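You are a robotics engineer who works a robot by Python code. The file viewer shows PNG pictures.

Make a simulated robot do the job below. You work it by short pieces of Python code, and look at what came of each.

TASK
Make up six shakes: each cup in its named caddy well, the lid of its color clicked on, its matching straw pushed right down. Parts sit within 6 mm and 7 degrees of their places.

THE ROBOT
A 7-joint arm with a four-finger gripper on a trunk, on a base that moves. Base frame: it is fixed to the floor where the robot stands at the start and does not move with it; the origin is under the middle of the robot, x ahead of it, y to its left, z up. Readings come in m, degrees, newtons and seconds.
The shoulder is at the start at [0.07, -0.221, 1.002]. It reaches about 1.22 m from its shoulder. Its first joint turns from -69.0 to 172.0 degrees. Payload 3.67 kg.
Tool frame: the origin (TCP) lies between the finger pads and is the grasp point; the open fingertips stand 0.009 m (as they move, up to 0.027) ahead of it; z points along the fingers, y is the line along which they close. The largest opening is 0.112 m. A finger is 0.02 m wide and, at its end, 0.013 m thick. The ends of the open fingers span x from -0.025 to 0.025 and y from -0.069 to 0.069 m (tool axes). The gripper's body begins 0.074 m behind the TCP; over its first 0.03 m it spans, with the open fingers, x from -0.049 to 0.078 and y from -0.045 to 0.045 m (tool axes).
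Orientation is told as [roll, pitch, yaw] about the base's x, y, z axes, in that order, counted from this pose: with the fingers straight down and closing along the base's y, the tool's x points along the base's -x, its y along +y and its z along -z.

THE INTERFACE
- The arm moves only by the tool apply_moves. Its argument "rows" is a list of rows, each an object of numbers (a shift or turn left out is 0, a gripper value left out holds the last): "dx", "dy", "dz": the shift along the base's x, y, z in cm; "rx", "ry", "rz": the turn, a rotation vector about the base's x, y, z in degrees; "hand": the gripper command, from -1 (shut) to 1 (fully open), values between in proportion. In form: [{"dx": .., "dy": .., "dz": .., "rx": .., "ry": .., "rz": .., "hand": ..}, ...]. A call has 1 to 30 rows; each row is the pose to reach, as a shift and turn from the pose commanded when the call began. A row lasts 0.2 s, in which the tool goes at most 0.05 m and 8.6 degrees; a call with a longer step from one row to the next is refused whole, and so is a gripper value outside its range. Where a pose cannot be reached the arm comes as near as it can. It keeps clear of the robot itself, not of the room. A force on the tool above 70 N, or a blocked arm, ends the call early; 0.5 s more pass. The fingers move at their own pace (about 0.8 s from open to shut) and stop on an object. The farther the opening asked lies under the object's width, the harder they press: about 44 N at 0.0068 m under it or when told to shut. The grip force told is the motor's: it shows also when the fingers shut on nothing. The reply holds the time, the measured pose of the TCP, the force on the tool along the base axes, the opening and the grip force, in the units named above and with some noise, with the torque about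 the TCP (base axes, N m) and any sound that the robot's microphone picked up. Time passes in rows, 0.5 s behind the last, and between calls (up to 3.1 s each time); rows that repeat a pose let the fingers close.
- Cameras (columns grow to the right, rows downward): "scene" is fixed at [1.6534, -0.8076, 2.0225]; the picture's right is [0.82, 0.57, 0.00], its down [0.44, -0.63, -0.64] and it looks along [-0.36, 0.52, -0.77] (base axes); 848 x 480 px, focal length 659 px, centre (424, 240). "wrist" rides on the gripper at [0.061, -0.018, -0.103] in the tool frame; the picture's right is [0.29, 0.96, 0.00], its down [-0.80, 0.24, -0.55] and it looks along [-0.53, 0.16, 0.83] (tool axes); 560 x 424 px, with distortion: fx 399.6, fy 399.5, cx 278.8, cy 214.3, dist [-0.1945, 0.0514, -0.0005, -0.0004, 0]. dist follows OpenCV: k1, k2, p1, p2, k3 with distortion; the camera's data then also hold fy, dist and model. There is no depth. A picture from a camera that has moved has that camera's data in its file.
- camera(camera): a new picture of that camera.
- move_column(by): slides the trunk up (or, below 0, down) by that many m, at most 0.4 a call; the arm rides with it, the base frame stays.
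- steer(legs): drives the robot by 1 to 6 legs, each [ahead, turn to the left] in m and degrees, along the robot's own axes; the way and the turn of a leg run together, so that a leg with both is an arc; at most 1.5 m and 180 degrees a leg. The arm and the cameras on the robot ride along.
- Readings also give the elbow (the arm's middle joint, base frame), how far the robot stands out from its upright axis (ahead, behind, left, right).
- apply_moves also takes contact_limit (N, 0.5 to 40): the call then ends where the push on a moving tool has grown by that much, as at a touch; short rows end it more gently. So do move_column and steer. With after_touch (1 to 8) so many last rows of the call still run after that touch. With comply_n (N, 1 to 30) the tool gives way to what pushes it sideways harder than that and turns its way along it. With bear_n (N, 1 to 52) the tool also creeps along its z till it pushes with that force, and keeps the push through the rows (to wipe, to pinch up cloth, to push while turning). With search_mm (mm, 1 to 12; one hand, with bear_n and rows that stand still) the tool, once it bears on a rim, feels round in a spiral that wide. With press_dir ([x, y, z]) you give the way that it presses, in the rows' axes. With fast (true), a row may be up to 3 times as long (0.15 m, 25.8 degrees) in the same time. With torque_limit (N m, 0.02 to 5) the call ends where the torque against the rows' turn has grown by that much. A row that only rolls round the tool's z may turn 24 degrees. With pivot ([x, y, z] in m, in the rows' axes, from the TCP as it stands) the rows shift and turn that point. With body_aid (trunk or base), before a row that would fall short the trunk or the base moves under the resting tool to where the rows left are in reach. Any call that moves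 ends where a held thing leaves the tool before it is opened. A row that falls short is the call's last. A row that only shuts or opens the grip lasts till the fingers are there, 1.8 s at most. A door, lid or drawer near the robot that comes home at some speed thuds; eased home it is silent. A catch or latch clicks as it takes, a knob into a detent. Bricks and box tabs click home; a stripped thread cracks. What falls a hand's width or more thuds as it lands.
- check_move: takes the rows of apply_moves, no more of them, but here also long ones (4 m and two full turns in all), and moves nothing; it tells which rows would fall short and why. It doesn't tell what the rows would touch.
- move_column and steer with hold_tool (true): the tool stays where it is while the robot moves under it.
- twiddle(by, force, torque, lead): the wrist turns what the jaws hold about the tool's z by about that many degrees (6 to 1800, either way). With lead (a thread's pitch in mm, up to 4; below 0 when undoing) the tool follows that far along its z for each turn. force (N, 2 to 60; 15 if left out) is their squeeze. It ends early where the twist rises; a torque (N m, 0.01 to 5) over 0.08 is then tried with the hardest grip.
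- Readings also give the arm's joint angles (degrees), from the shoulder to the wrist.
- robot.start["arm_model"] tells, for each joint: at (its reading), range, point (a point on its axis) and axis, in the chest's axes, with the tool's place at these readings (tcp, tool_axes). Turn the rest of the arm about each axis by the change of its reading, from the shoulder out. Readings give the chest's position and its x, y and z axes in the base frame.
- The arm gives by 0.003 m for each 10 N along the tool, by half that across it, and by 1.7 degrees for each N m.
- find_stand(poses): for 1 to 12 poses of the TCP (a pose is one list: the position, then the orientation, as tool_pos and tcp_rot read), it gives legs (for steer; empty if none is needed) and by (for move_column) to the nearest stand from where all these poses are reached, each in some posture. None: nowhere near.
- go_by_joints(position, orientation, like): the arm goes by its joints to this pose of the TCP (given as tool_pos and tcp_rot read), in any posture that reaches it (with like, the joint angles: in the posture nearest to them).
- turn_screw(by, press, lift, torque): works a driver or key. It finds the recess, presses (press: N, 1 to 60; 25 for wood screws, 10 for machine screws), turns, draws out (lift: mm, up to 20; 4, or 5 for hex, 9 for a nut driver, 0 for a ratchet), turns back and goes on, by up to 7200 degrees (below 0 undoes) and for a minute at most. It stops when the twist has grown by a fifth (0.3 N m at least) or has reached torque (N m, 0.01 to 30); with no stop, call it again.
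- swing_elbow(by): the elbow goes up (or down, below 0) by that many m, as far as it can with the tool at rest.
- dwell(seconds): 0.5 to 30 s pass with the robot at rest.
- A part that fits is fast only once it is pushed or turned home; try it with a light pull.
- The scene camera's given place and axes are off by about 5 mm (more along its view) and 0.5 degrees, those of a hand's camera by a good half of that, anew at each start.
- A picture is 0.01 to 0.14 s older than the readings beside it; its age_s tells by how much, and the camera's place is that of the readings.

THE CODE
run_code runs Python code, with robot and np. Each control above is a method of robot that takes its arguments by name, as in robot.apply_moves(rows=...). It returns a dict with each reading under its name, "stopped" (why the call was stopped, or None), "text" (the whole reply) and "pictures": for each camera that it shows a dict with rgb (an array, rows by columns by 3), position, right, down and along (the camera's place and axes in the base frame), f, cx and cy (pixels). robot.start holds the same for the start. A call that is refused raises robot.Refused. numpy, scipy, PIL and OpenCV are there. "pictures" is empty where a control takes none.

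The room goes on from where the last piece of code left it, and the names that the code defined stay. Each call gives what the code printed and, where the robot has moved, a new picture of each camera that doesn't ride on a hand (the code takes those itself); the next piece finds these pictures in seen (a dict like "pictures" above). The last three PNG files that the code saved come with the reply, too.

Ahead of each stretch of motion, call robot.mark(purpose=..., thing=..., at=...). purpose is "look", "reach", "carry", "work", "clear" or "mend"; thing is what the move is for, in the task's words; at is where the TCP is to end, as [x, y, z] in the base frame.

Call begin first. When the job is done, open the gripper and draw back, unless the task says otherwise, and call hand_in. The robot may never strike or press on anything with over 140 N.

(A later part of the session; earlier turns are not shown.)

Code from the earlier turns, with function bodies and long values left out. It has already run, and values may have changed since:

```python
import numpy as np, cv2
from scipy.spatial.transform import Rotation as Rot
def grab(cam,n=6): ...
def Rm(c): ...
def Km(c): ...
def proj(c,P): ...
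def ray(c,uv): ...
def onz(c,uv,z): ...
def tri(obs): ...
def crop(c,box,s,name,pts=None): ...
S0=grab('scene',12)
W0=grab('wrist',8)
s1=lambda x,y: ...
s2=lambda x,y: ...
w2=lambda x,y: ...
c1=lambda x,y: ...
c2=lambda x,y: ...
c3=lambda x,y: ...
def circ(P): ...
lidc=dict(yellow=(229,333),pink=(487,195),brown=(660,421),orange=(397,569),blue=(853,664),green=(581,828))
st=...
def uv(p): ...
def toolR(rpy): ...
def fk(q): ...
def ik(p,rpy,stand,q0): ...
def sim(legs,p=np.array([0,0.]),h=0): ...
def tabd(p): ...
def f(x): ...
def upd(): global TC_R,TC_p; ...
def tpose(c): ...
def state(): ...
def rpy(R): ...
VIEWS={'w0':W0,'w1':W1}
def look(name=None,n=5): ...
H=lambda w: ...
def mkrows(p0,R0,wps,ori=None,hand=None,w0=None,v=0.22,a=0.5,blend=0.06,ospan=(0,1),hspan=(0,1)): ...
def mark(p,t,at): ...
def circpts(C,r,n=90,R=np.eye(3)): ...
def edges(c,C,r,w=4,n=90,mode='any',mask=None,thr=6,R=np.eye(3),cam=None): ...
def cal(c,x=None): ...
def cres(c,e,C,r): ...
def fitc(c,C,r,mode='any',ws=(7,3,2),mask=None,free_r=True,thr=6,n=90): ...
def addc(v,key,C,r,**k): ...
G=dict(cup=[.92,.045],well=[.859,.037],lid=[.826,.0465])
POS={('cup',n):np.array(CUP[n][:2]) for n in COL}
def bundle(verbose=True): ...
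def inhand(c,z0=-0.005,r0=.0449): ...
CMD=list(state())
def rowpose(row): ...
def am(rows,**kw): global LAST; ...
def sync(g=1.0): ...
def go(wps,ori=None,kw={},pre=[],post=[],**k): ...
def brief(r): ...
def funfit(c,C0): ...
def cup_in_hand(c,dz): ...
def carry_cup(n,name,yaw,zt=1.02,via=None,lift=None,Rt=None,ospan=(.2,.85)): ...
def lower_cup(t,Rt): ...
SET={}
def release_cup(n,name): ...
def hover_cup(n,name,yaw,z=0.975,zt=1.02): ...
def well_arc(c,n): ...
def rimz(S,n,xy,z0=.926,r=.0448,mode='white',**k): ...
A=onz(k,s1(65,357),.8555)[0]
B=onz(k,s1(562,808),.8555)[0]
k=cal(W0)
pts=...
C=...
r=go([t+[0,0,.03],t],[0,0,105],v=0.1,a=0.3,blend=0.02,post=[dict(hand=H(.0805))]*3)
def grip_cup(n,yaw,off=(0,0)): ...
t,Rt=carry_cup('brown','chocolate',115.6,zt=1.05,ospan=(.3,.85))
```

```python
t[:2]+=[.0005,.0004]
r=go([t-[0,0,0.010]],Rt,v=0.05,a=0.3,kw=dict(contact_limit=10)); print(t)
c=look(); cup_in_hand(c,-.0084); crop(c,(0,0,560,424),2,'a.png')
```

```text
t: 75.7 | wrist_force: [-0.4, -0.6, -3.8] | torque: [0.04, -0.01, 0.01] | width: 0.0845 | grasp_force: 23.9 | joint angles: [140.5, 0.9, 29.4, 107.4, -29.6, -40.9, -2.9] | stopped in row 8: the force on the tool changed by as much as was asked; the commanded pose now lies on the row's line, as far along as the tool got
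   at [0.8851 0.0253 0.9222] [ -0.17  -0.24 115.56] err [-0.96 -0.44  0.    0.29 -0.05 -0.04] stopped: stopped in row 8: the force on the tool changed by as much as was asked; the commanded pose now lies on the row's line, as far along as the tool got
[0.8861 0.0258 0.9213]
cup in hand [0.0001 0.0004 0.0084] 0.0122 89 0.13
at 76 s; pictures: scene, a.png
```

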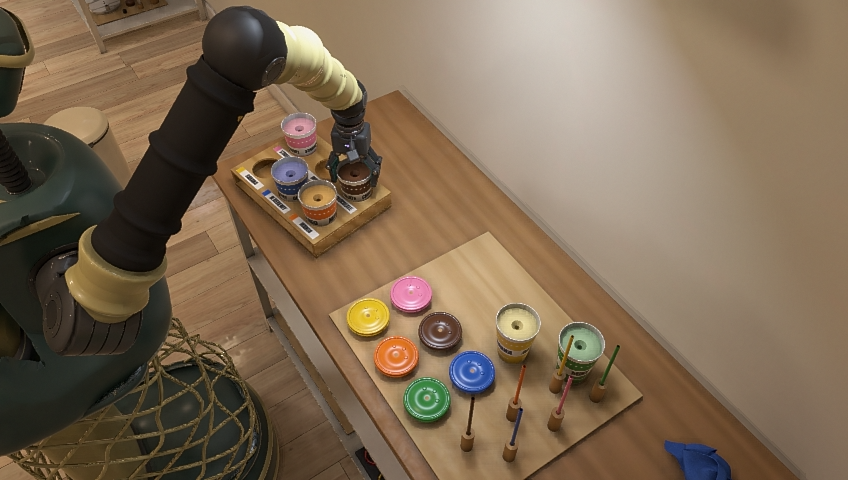

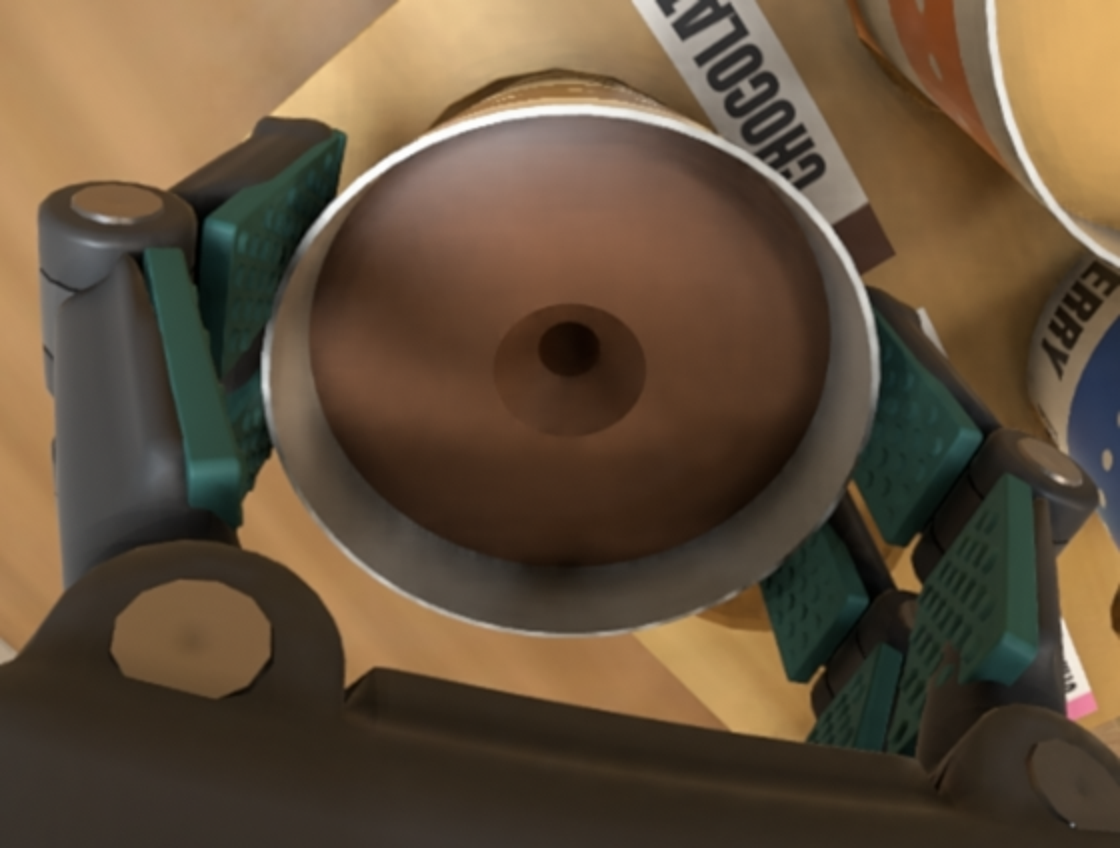

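```python
release_cup('brown','chocolate')
hover_cup('yellow','banana',113)
grip_cup('yellow',113)
t,Rt=carry_cup('yellow','banana',123.6,zt=1.075)
Cw,e=well_arc(VIEWS['h_yellow'],'yellow')
```

```text
t: 77.0 | wrist_force: [0.1, -0.9, -0.2] | mean force: [-0.01, 0.17, -0.46] | torque: [0.01, -0.01, 0.0] | width: 0.1045 | grasp_force: 0.1 | joint angles: [140.4, 0.9, 29.3, 107.4, -29.6, -40.8, -2.9]
   at [0.8868 0.026  0.921 ] [ -0.18  -0.21 115.62] err [ 0.73  0.18 -1.13  0.27 -0.07  0.02] stopped: None
set brown [0.8846 0.0268 0.9129] 0.012227266987702705 0.11241553117369094 off well [-1.0908  1.6547]
t: 81.4 | wrist_force: [-0.4, 0.5, 0.7] | torque: [-0.04, -0.01, 0.0] | width: 0.1045 | grasp_force: 0.0 | joint angles: [146.5, 39.6, 6.1, 92.1, -43.2, -59.0, -39.5]
   at [ 1.4122 -0.1236  0.9742] [  0.02  -0.17 113.06] err [-0.18 -2.14 -0.84  0.15  0.08  0.06] stopped: None
[ 1.4126 -0.1207  0.9079] 0.012063677156366286 0.08176272340366506 [ 1.4124 -0.1215]
t: 83.5 | wrist_force: [-1.5, -0.5, 1.3] | mean force: [-1.1, -0.37, 1.2] | torque: [-0.04, 0.0, 0.01] | width: 0.0831 | grasp_force: 16.7 | joint angles: [142.1, 40.1, 6.3, 92.6, -44.6, -54.5, -38.6]
   at [ 1.4123 -0.1213  0.9163] [  0.08  -0.08 113.12] err [-0.27 -0.6  -0.71  0.04  0.11  0.12] stopped: None
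cup in hand [-0.0007 -0.0001  0.0084] 0.0121 74 0.1
t: 90.1 | wrist_force: [0.7, -0.2, -4.0] | torque: [0.0, -0.02, -0.02] | width: 0.0831 | grasp_force: 17.4 | joint angles: [151.6, -12.4, 46.0, 111.0, -18.6, -42.0, 2.8]
   at [ 0.6479 -0.0456  0.9799] [ -0.18  -0.04 123.8 ] err [ 0.22 -1.05  0.57  0.14 -0.13  0.2 ] stopped: None
cup in hand [-0.0007 -0.0002  0.0084] 0.0121 87 0.13
well arc [1.9988 1.1344] 48 0.2658029853304376
at 90 s; pictures: scene, c.png, a.png
```

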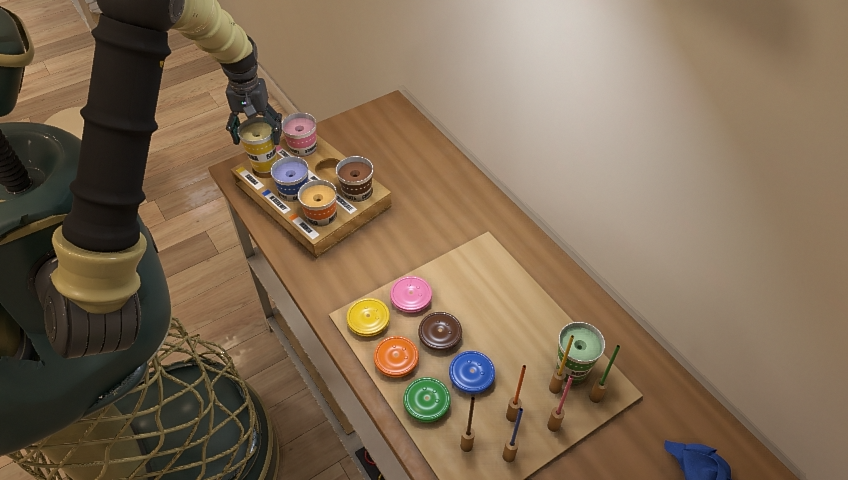

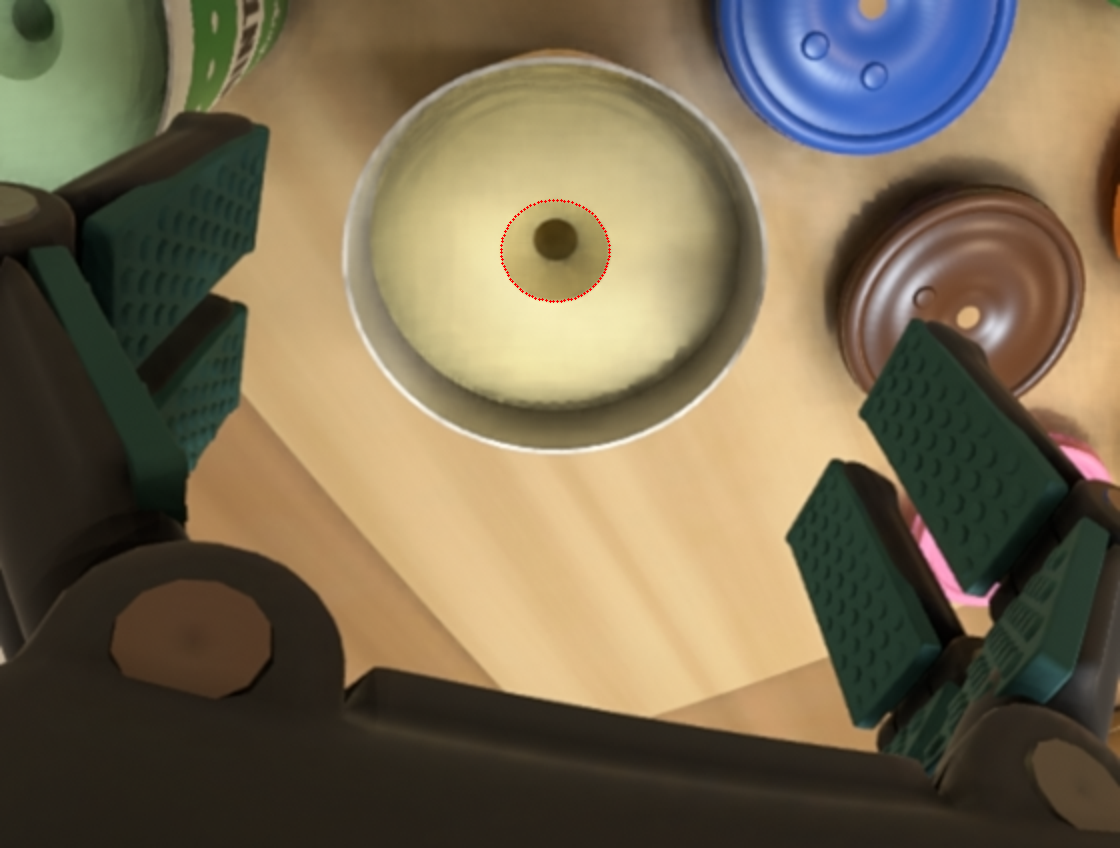

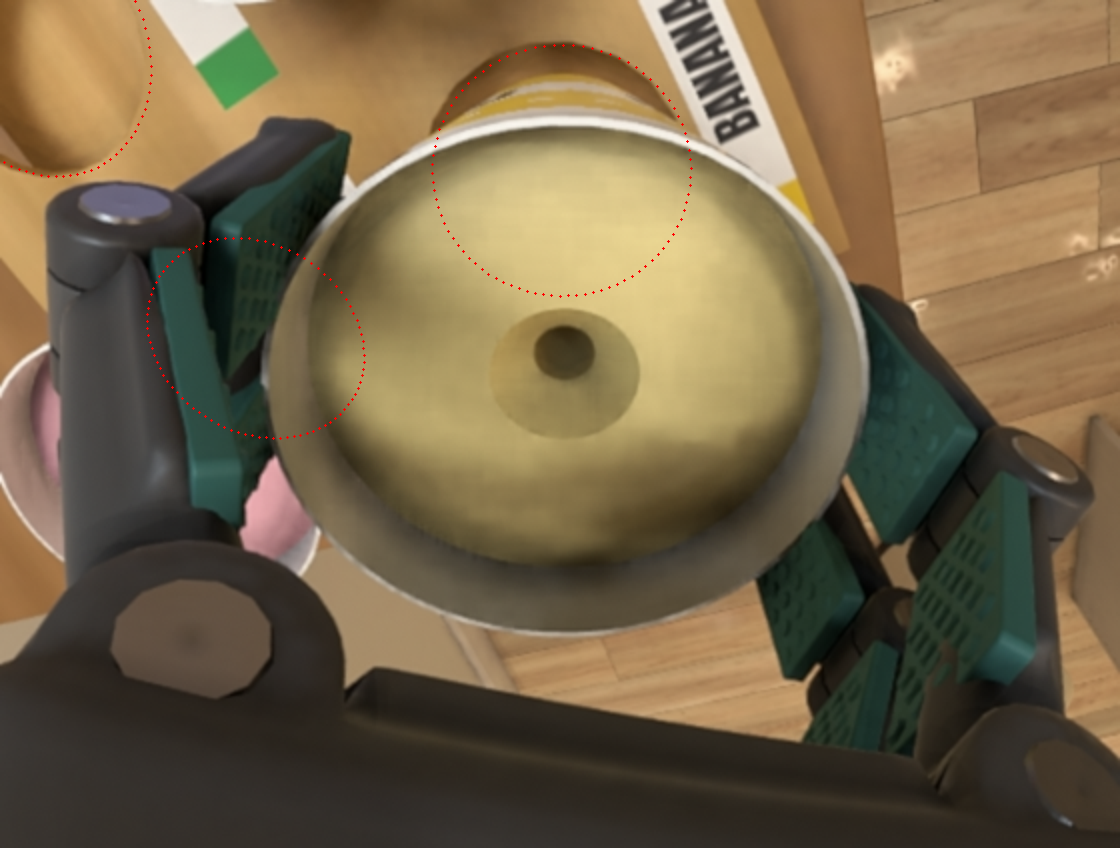

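```python
t[:2]+=[.0005,.0006]
r=go([t-[0,0,0.008]],Rt,v=0.05,a=0.3,kw=dict(contact_limit=7)); print(t)
if abs(state()[0][2]-t[2])<.0025: release_cup('yellow','banana')
c=look(); crop(c,(0,0,560,424),2,'a.png')
```

```text
t: 93.3 | wrist_force: [-0.8, 0.2, -2.2] | torque: [0.0, 0.07, -0.01] | width: 0.0831 | grasp_force: 17.5 | joint angles: [146.1, -13.6, 45.4, 111.6, -25.4, -37.7, 8.3] | stopped in row 8: the force on the tool changed by as much as was asked; the commanded pose now lies on the row's line, as far along as the tool got
   at [ 0.6476 -0.0432  0.9234] [ -0.13  -0.06 123.94] err [-0.58  0.7   0.    0.12 -0.07  0.34] stopped: stopped in row 8: the force on the tool changed by as much as was asked; the commanded pose now lies on the row's line, as far along as the tool got
[ 0.6482 -0.0439  0.9213]
t: 93.8 | wrist_force: [0.0, 0.3, 0.5] | mean force: [-0.22, -0.27, -0.66] | torque: [0.01, 0.03, -0.02] | width: 0.1041 | grasp_force: 0.0 | joint angles: [146.1, -13.6, 45.4, 111.7, -25.3, -37.7, 8.3]
   at [ 0.6471 -0.0439  0.9229] [ -0.14  -0.05 123.97] err [-1.07 -0.01 -0.51  0.12 -0.09  0.37] stopped: None
set yellow [ 0.6468 -0.0421  0.9129] 0.012247540107381211 0.131805198833127 off well [-0.5933  1.8406]
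at 94 s; pictures: scene, a.png
```

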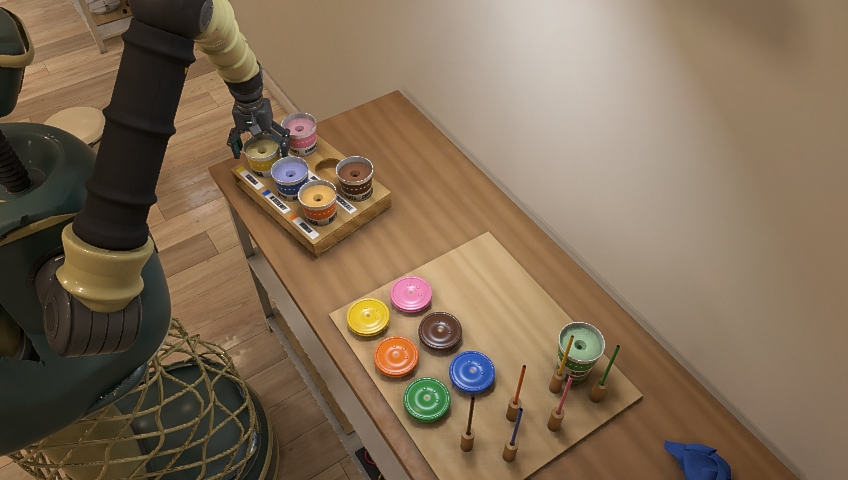

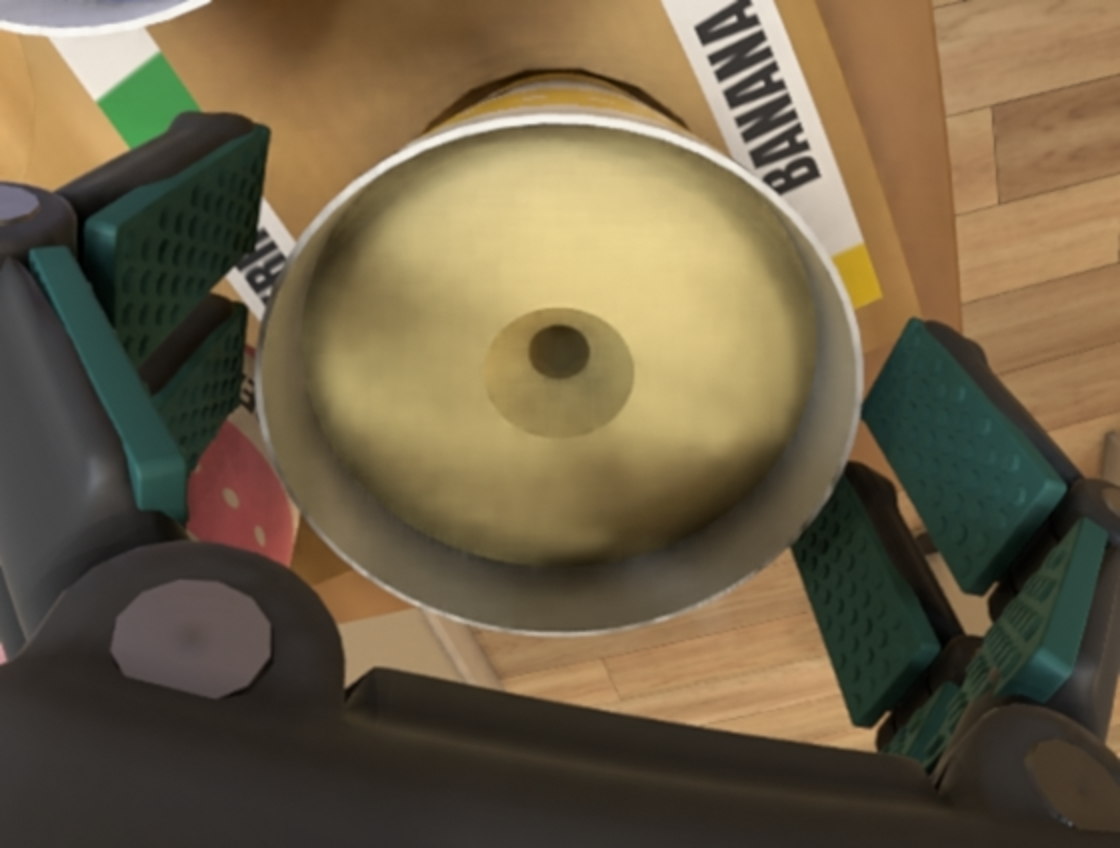

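```python
t=np.r_[0.6705,0.0683,0.9265]; p=CMD[0]
mark('mend','strawberry cup',t)
r=go([[p[0],p[1],0.99],[t[0],t[1],0.99],t],[0,0,120],v=0.15,a=0.4,blend=0.035,ospan=(.2,.8))
c=look('m_pink'); C,rr,e,sd=funfit(c,np.r_[t[:2],.9173]); p,R=tpose(c); print(C,rr,R.T@(C-p))
d=(C[:2]-p[:2])*100; assert np.linalg.norm(d)<.4
r=am([dict(dx=d[0],dy=d[1],hand=H(.0805))]*3)
r=am([dict(rz=a) for a in (0,2,4,6,7,7)],bear_n=8)
c=look('m2_pink'); print(funfit(c,np.r_[t[:2],.9135])[:2]); crop(c,(0,0,560,424),2,'a.png')
```

```text
t: 96.1 | wrist_force: [-0.8, -0.3, -0.8] | torque: [0.0, 0.0, 0.01] | width: 0.1041 | grasp_force: 0.2 | joint angles: [138.2, -14.1, 41.6, 96.4, -25.6, -46.0, 5.1]
   at [0.6698 0.0676 0.9251] [ -0.32   0.1  120.42] err [-0.7  -0.72 -1.42  0.08 -0.33  0.42] stopped: None
[0.6701 0.0694 0.9173] 0.012141087381983579 [-0.0014 -0.0012  0.0078]
t: 97.2 | wrist_force: [-0.7, -0.7, 0.0] | mean force: [-0.58, -0.33, 1.06] | torque: [0.02, 0.0, 0.0] | width: 0.0844 | grasp_force: 22.2 | joint angles: [138.1, -14.1, 41.6, 96.2, -25.6, -46.2, 4.9]
   at [0.6699 0.0692 0.9254] [ -0.18   0.02 120.33] err [-0.94 -0.9  -1.11  0.07 -0.17  0.33] stopped: None
t: 98.6 | wrist_force: [0.8, -1.6, 5.4] | torque: [0.05, 0.03, -0.02] | width: 0.0844 | grasp_force: 21.2 | joint angles: [137.0, -13.2, 42.5, 96.2, -27.9, -46.4, -0.1]
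   at [0.6711 0.0684 0.923 ] [ -0.23  -0.07 127.07] err [ 0.27 -1.71  0.    0.19 -0.14  0.07] stopped: None
(array([0.6703, 0.0693, 0.9135]), np.float64(0.012232678956996581))
at 99 s; pictures: scene, a.png
```

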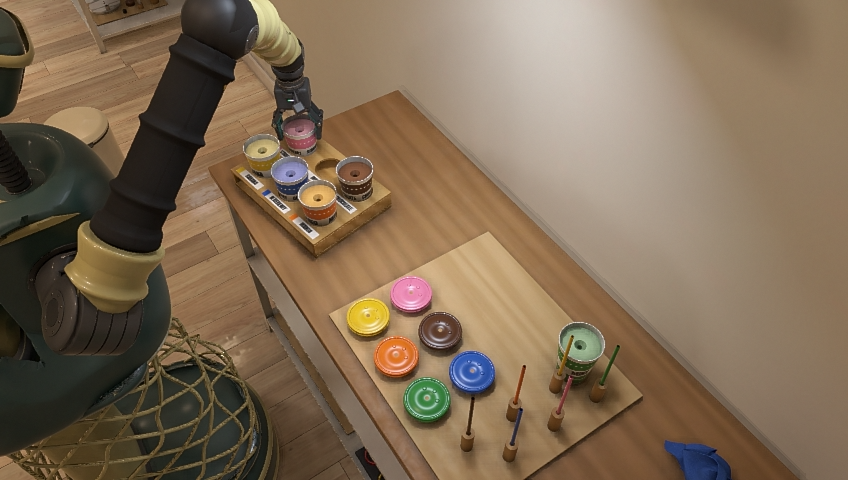

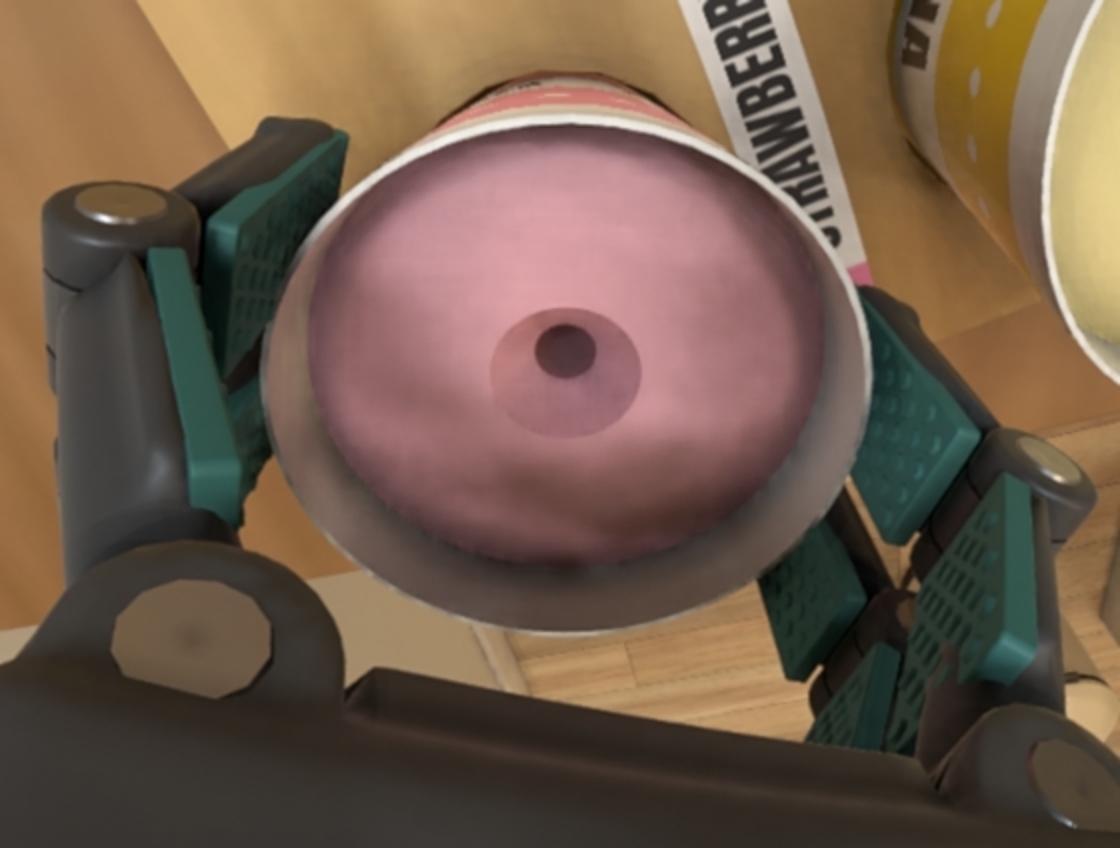

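```python
release_cup('pink','strawberry'); sync(1.0)
k=cal(S0); STR={}
for n,pp in st.items():
    b_=onz(k,c3(*pp[0]),.8056)[0]; d=ray(k,c3(*pp[2]))[0]; tt=np.dot(b_[:2]-k['position'][:2],d[:2])/np.dot(d[:2],d[:2]); STR[n]=k['position']+tt*d; print(n,b_,STR[n])
Ry=lambda a:Rot.from_euler('y',a,degrees=True).as_matrix()
Rg=toolR([0,0,112])@Ry(22); tg=np.r_[POS['cup','green'],0.917]; hv=tg-0.075*Rg[:,2]; p=CMD[0]
mark('reach','mint cup',tg)
go([[p[0],p[1],1.03],np.r_[hv[:2]-[.02,0],1.04],hv],Rg,v=0.24,a=0.5,blend=[0.05,0.04],ospan=(.15,.85))
c=look('a_green'); C,rr,e,sd=funfit(c,np.r_[tg[:2],G['fun'][0]]); print(C,rr,sd,tg)
crop(c,(0,0,560,424),2,'a.png',np.vstack([e]+[proj(cal(c),[np.r_[STR[n][:2],z] for z in np.linspace(.86,STR[n][2],12)]) for n in ('yellow','green','pink')]))
```

```text
t: 99.6 | wrist_force: [-0.2, -0.2, 0.6] | mean force: [0.09, -0.25, 0.44] | torque: [0.01, 0.02, 0.02] | width: 0.1041 | grasp_force: 0.0 | joint angles: [137.0, -13.2, 42.5, 96.2, -27.9, -46.4, -0.2]
   at [0.6713 0.0686 0.9228] [ -0.19  -0.02 127.12] err [ 0.44 -1.57 -0.14  0.13 -0.14  0.12] stopped: None
set pink [0.6705 0.0692 0.9129] 0.01228864084368266 0.1246043042134319 off well [0.5242 0.9168]
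brown [ 1.4445 -0.3507  0.8056] [ 1.4454 -0.3503  1.0055]
blue [ 1.5207 -0.3219  0.8056] [ 1.5217 -0.3216  1.0028]
orange [ 1.4854 -0.2481  0.8056] [ 1.4861 -0.2479  1.0047]
pink [ 1.5614 -0.2202  0.8056] [ 1.5627 -0.22    1.0039]
yellow [ 1.5259 -0.1461  0.8056] [ 1.5275 -0.1457  1.0031]
green [ 1.6018 -0.1175  0.8056] [ 1.6033 -0.1173  1.0031]
t: 105.4 | wrist_force: [-0.3, -0.5, -0.1] | torque: [-0.04, 0.0, 0.04] | width: 0.1041 | grasp_force: 0.0 | joint angles: [127.2, 29.7, 10.0, 61.5, -45.2, -80.9, -47.2]
   at [ 1.5233 -0.0649  0.984 ] [ -0.06  21.57 112.13] err [-1.66  0.28 -2.5   0.42  0.11  0.15] stopped: None
[ 1.5362 -0.0912  0.9079] 0.012034346356845702 0.10081445052820978 [ 1.5355 -0.0912  0.917 ]
at 105 s; pictures: scene, a.png
```

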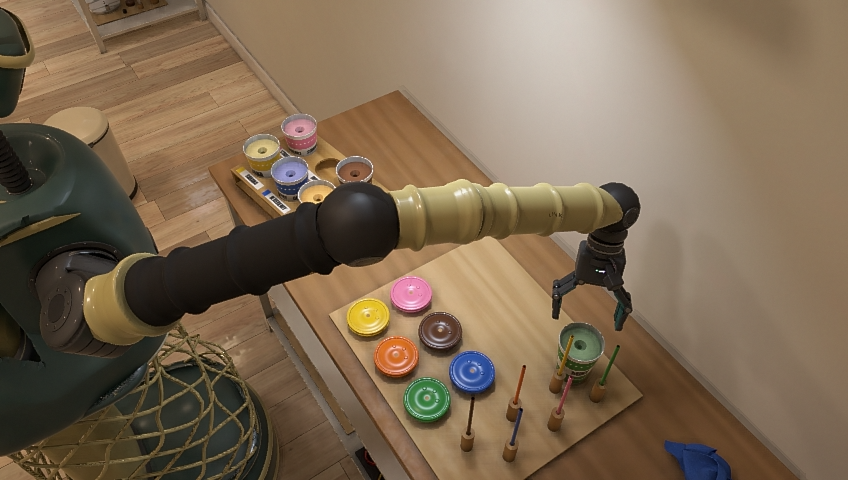

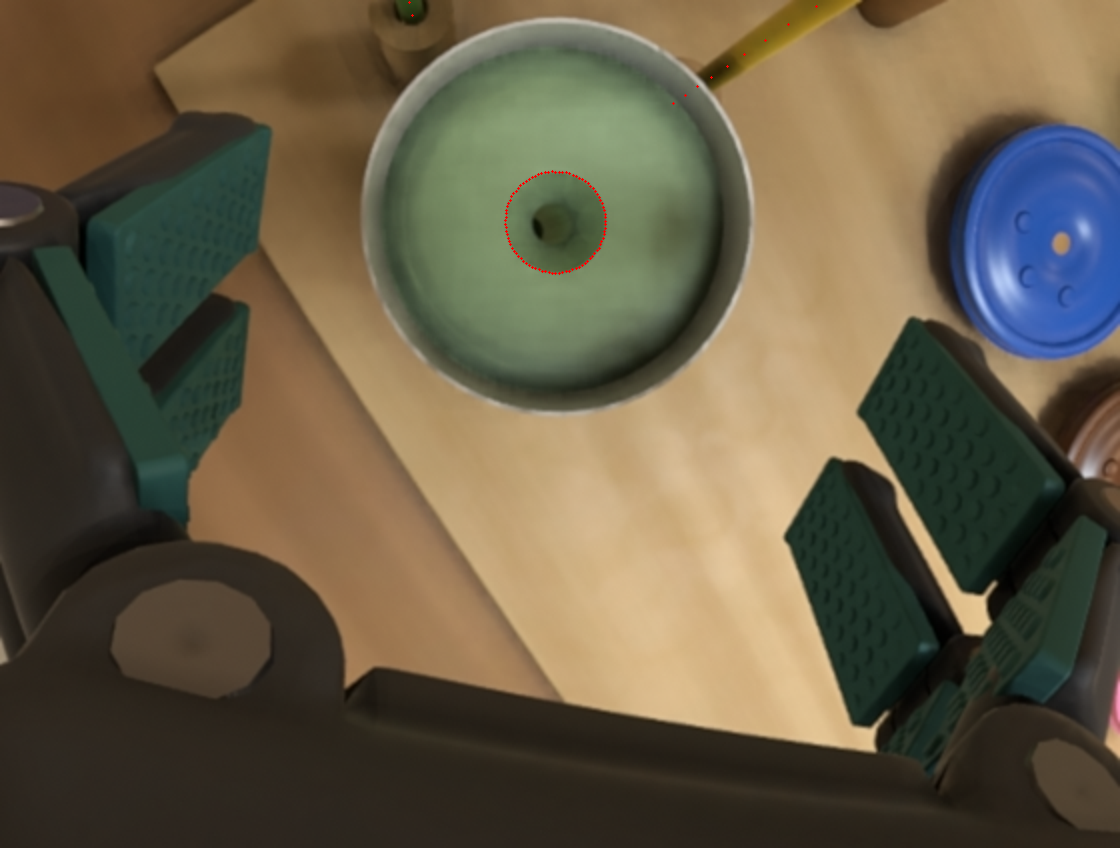

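```python
tg=np.r_[C[:2]+[.0008,0],0.918]+0.0008*np.r_[Rg[:2,2],0]/np.linalg.norm(Rg[:2,2])
r=go([tg],Rg,v=0.08,a=0.25,post=[dict(hand=H(.080))]*3)
c=look('g_green'); p,R=tpose(c); o=cup_in_hand(c,G['fun'][0]-p[2]); crop(c,(0,0,560,424),2,'a.png')
```

```text
t: 107.9 | wrist_force: [1.5, 0.4, 2.2] | mean force: [1.23, 0.66, 1.74] | torque: [0.0, -0.02, 0.01] | width: 0.0844 | grasp_force: 25.7 | joint angles: [125.2, 32.1, 8.7, 65.1, -46.8, -75.1, -45.9]
   at [ 1.5344 -0.0906  0.9167] [  0.08  21.53 112.22] err [-2.93  1.34 -1.31  0.41  0.25  0.19] stopped: None
cup in hand [-0.0035  0.0001  0.008 ] 0.0122 89 0.12
at 108 s; pictures: scene, a.png
```

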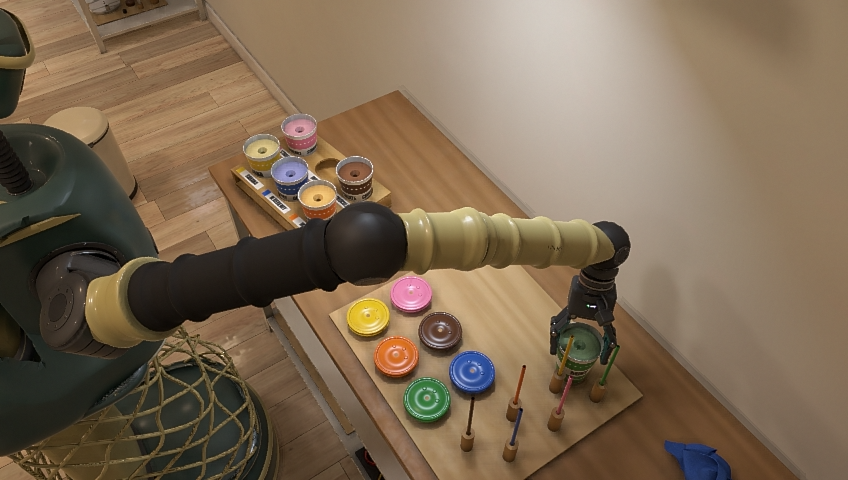

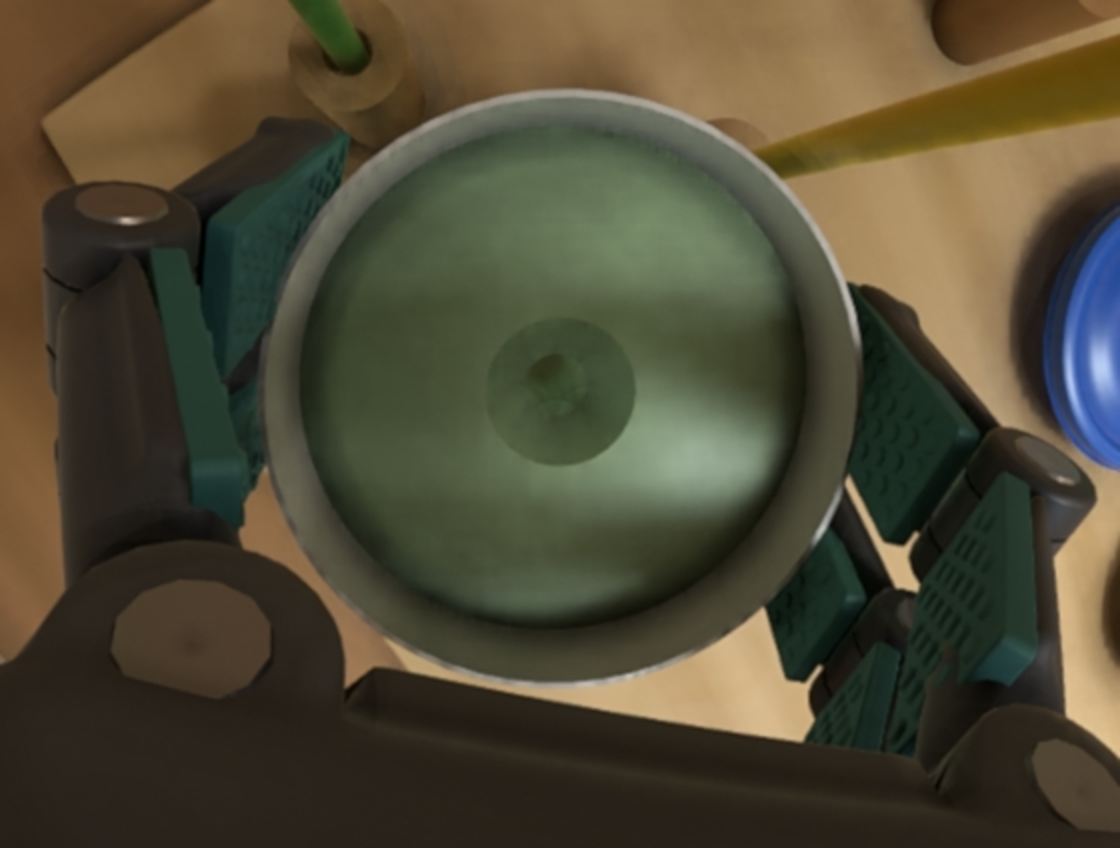

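```python
p,R=state(); Rt=Rot.from_rotvec([-.2,.1,10.3],degrees=True).as_matrix()@R; p=CMD[0].copy()
t,Rt=carry_cup('green','mint',None,zt=1.075,lift=[p+[-.003,.004,.02],[p[0]-.04,p[1]+.045,1.075]],Rt=Rt,ospan=(.3,.85))
c=VIEWS['h_green']; p,R=tpose(c)
C1=fitc(c,p+[0,0,.0045],.0448,mode='any',ws=(5,2),thr=3); C2=funfit(c,p+[0,0,-.0088]); print(C1[:2],C2[:2],POS['well','green'])
S=grab('scene',6); crop(S,(250,70,410,230),6,'b.png',proj(cal(S),[np.r_[POS['well','green'],z] for z in np.linspace(.856,.99,15)]))
```

```text
cup in hand [-0.0035  0.0001  0.008 ] 0.0122 90 0.12
t: 114.4 | wrist_force: [0.2, -0.2, -3.7] | torque: [0.0, -0.01, 0.03] | width: 0.0844 | grasp_force: 25.6 | joint angles: [137.9, -11.6, 36.8, 90.3, -23.6, -72.6, -6.1]
   at [0.7781 0.0451 0.9767] [  0.44  21.72 122.85] err [ 0.24 -1.42 -2.96 -0.13  0.09  0.2 ] stopped: None
cup in hand [-0.0036  0.0002  0.008 ] 0.0122 90 0.09
(array([0.7772, 0.0453, 0.9812]), np.float64(0.04561061665266495)) (array([0.7777, 0.0453, 0.9679]), np.float64(0.012232260890712344)) [0.7776 0.0467]
at 114 s; pictures: scene, a.png, b.png
```

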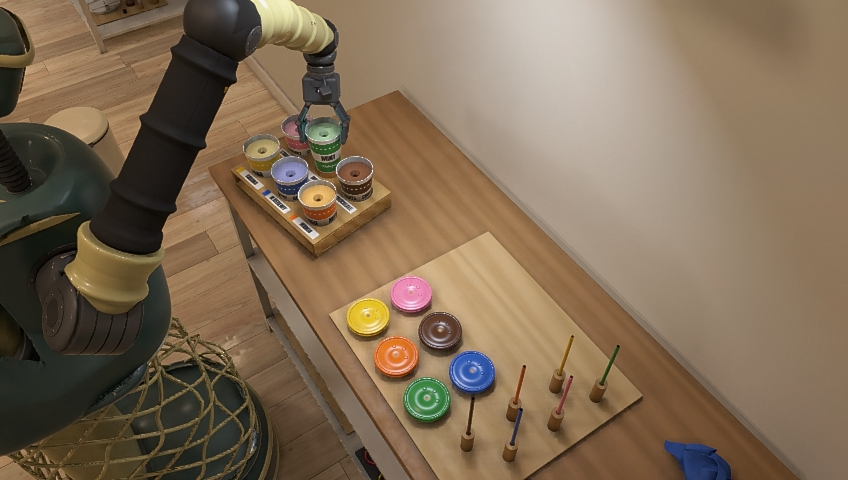

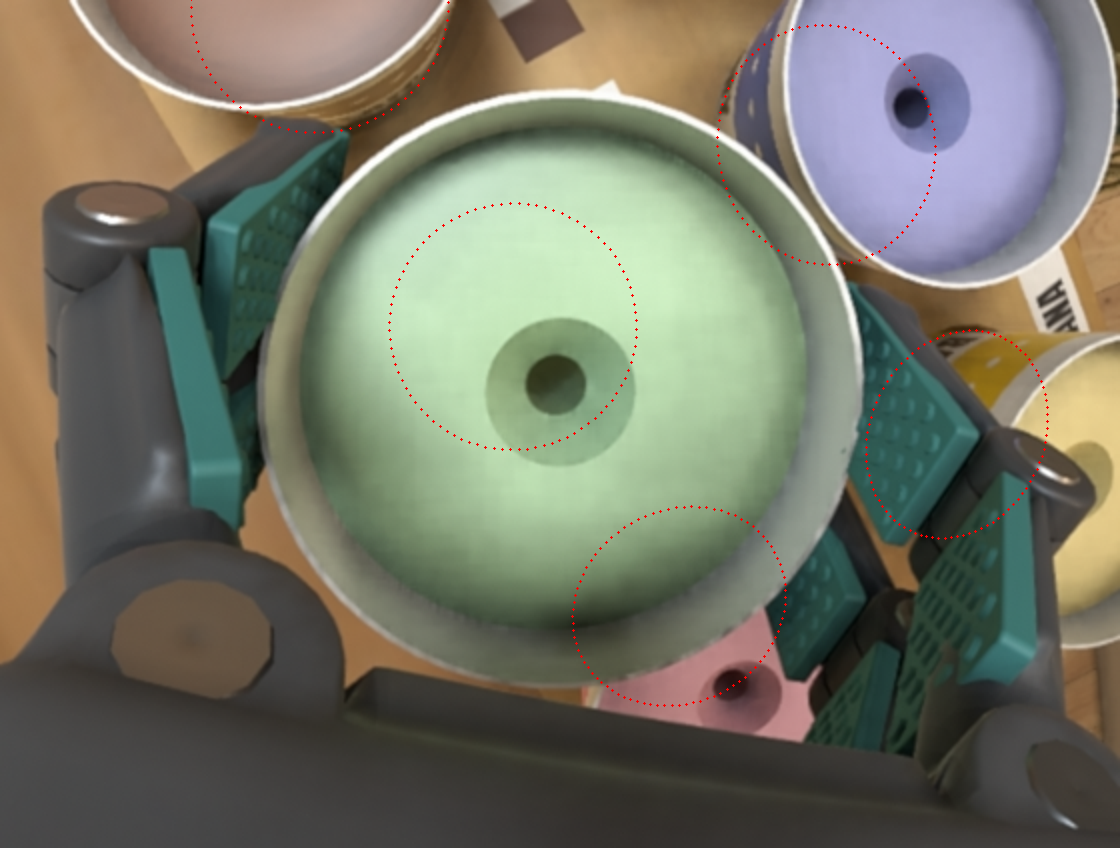

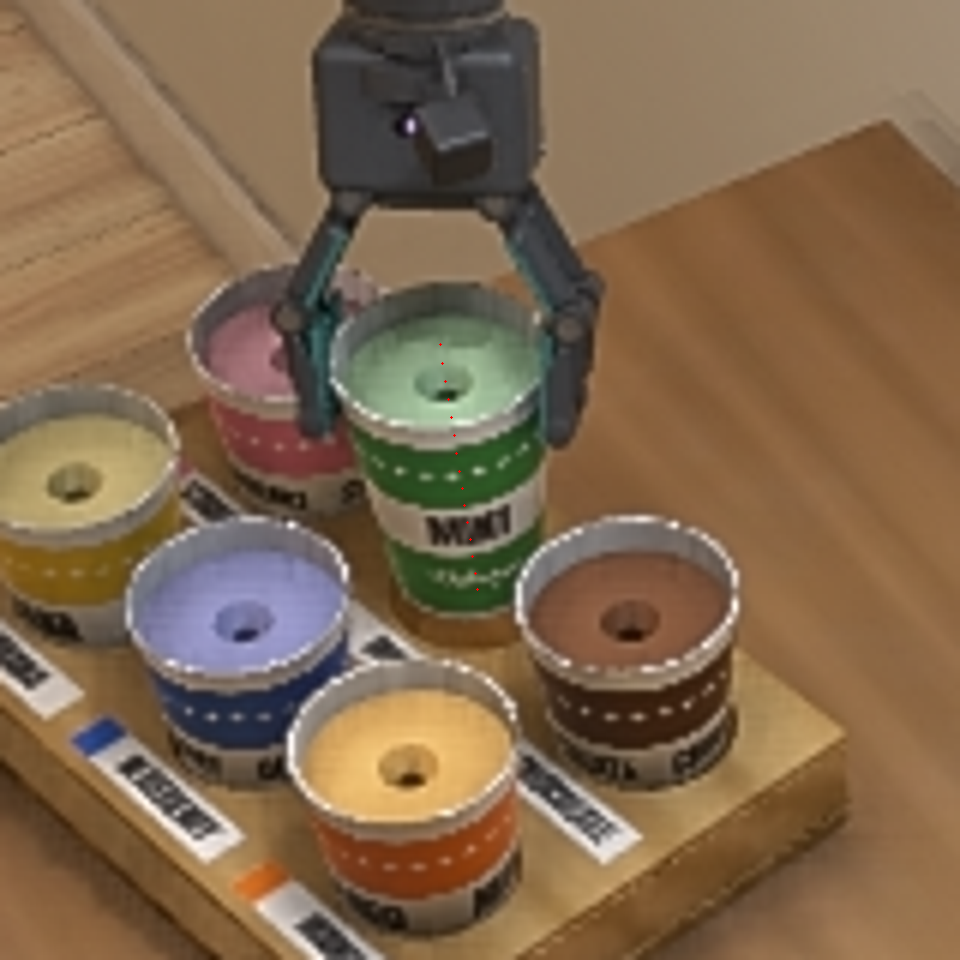

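```python
t[:2]+=[.0004,.0008]
r=go([t-[0,0,0.008]],Rt,v=0.05,a=0.3,kw=dict(contact_limit=7)); print(t)
c=look(); print(funfit(c,np.r_[POS['well','green'],.9135])[:2])
```

```text
t: 117.5 | wrist_force: [-0.2, 0.3, -1.8] | torque: [0.03, 0.05, -0.01] | width: 0.0839 | grasp_force: 24.8 | joint angles: [134.5, -13.4, 35.0, 90.9, -24.3, -68.2, -5.3] | stopped in row 8: the force on the tool changed by as much as was asked; the commanded pose now lies on the row's line, as far along as the tool got
   at [0.7766 0.0471 0.9208] [  0.47  21.68 122.95] err [-1.66 -0.24  0.   -0.12  0.14  0.29] stopped: stopped in row 8: the force on the tool changed by as much as was asked; the commanded pose now lies on the row's line, as far along as the tool got
[0.7783 0.0473 0.9217]
(array([0.7767, 0.0471, 0.9135]), np.float64(0.01209717343974626))
at 117 s; pictures: scene
```

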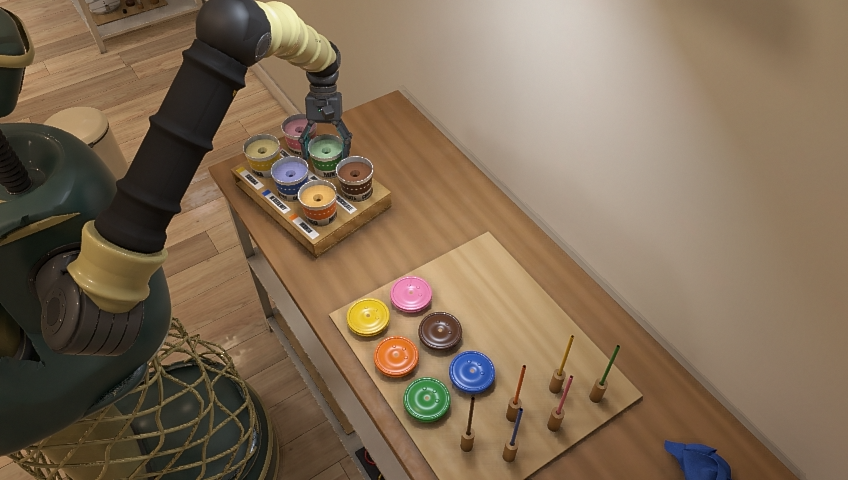

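```python
mark('clear','mint cup',[CMD[0][0],CMD[0][1],1.0])
am([dict(hand=H(.099))])
c=look('p_green'); SET['green']=funfit(c,np.r_[POS['well','green'],.9135])[0]; print(SET['green'])
for n,pp in lidc.items(): POS['lid',n]=onz(cal(S0),c2(*pp),0.83)[0][:2]; print(n,POS['lid',n])
def tipz(c,u,x=.025):
    p,R=tpose(c); k=cal(c); d=R.T@ray(k,u)[0]; o=R.T@(k['position']-p); return o+d*(x-o[0])/d[0]
print(tipz(W0,w2(235,127)),tipz(VIEWS['a_brown'],w2(270,127)),tipz(VIEWS['g1'],w2(345,134)))
t=POS['lid','pink']; p=CMD[0]
mark('reach','pink lid',np.r_[t,.835])
go([[p[0],p[1],1.0],[t[0]-.12,t[1]+.05,1.0],[t[0],t[1],0.96],[t[0],t[1],0.885]],[0,0,113],hand=.108,v=0.24,a=0.5,blend=[0.04,0.06,0.04],ospan=(.15,.8),hspan=(.2,.5))
c=look('al_pink'); crop(c,(0,0,560,424),2,'a.png'); crop(c,(140,0,420,260),4,'b.png')
S1=grab('scene',10); crop(S1,(250,70,410,230),6,'c.png')
```

```text
t: 118.0 | wrist_force: [-1.0, 0.6, -0.1] | mean force: [-0.13, -0.15, -0.36] | torque: [-0.02, 0.01, 0.02] | width: 0.0983 | grasp_force: 0.1 | joint angles: [134.5, -13.5, 34.9, 90.8, -24.3, -68.2, -5.3]
   at [0.7767 0.0473 0.9206] [  0.48  21.7  122.95] err [-1.56  0.04 -0.2  -0.13  0.14  0.28] stopped: None
[0.7763 0.047  0.9135]
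yellow [ 1.1191 -0.2356]
pink [ 1.1599 -0.1337]
brown [ 1.2665 -0.1782]
orange [ 1.2256 -0.2788]
blue [ 1.3734 -0.2205]
green [ 1.3323 -0.3221]
[ 0.025  -0.0563  0.0081] [ 0.025  -0.0525  0.012 ] [ 0.025  -0.0426  0.018 ]
t: 121.8 | wrist_force: [0.7, -0.5, -0.1] | torque: [0.05, 0.02, -0.02] | width: 0.1076 | grasp_force: 0.0 | joint angles: [146.4, 24.4, 7.9, 118.9, -44.4, -36.4, -15.4]
   at [ 1.1589 -0.1353  0.8859] [  0.09   0.05 113.1 ] err [-0.97 -1.52  0.85 -0.08  0.06  0.1 ] stopped: None
at 122 s; pictures: scene, a.png, b.png, c.png
```

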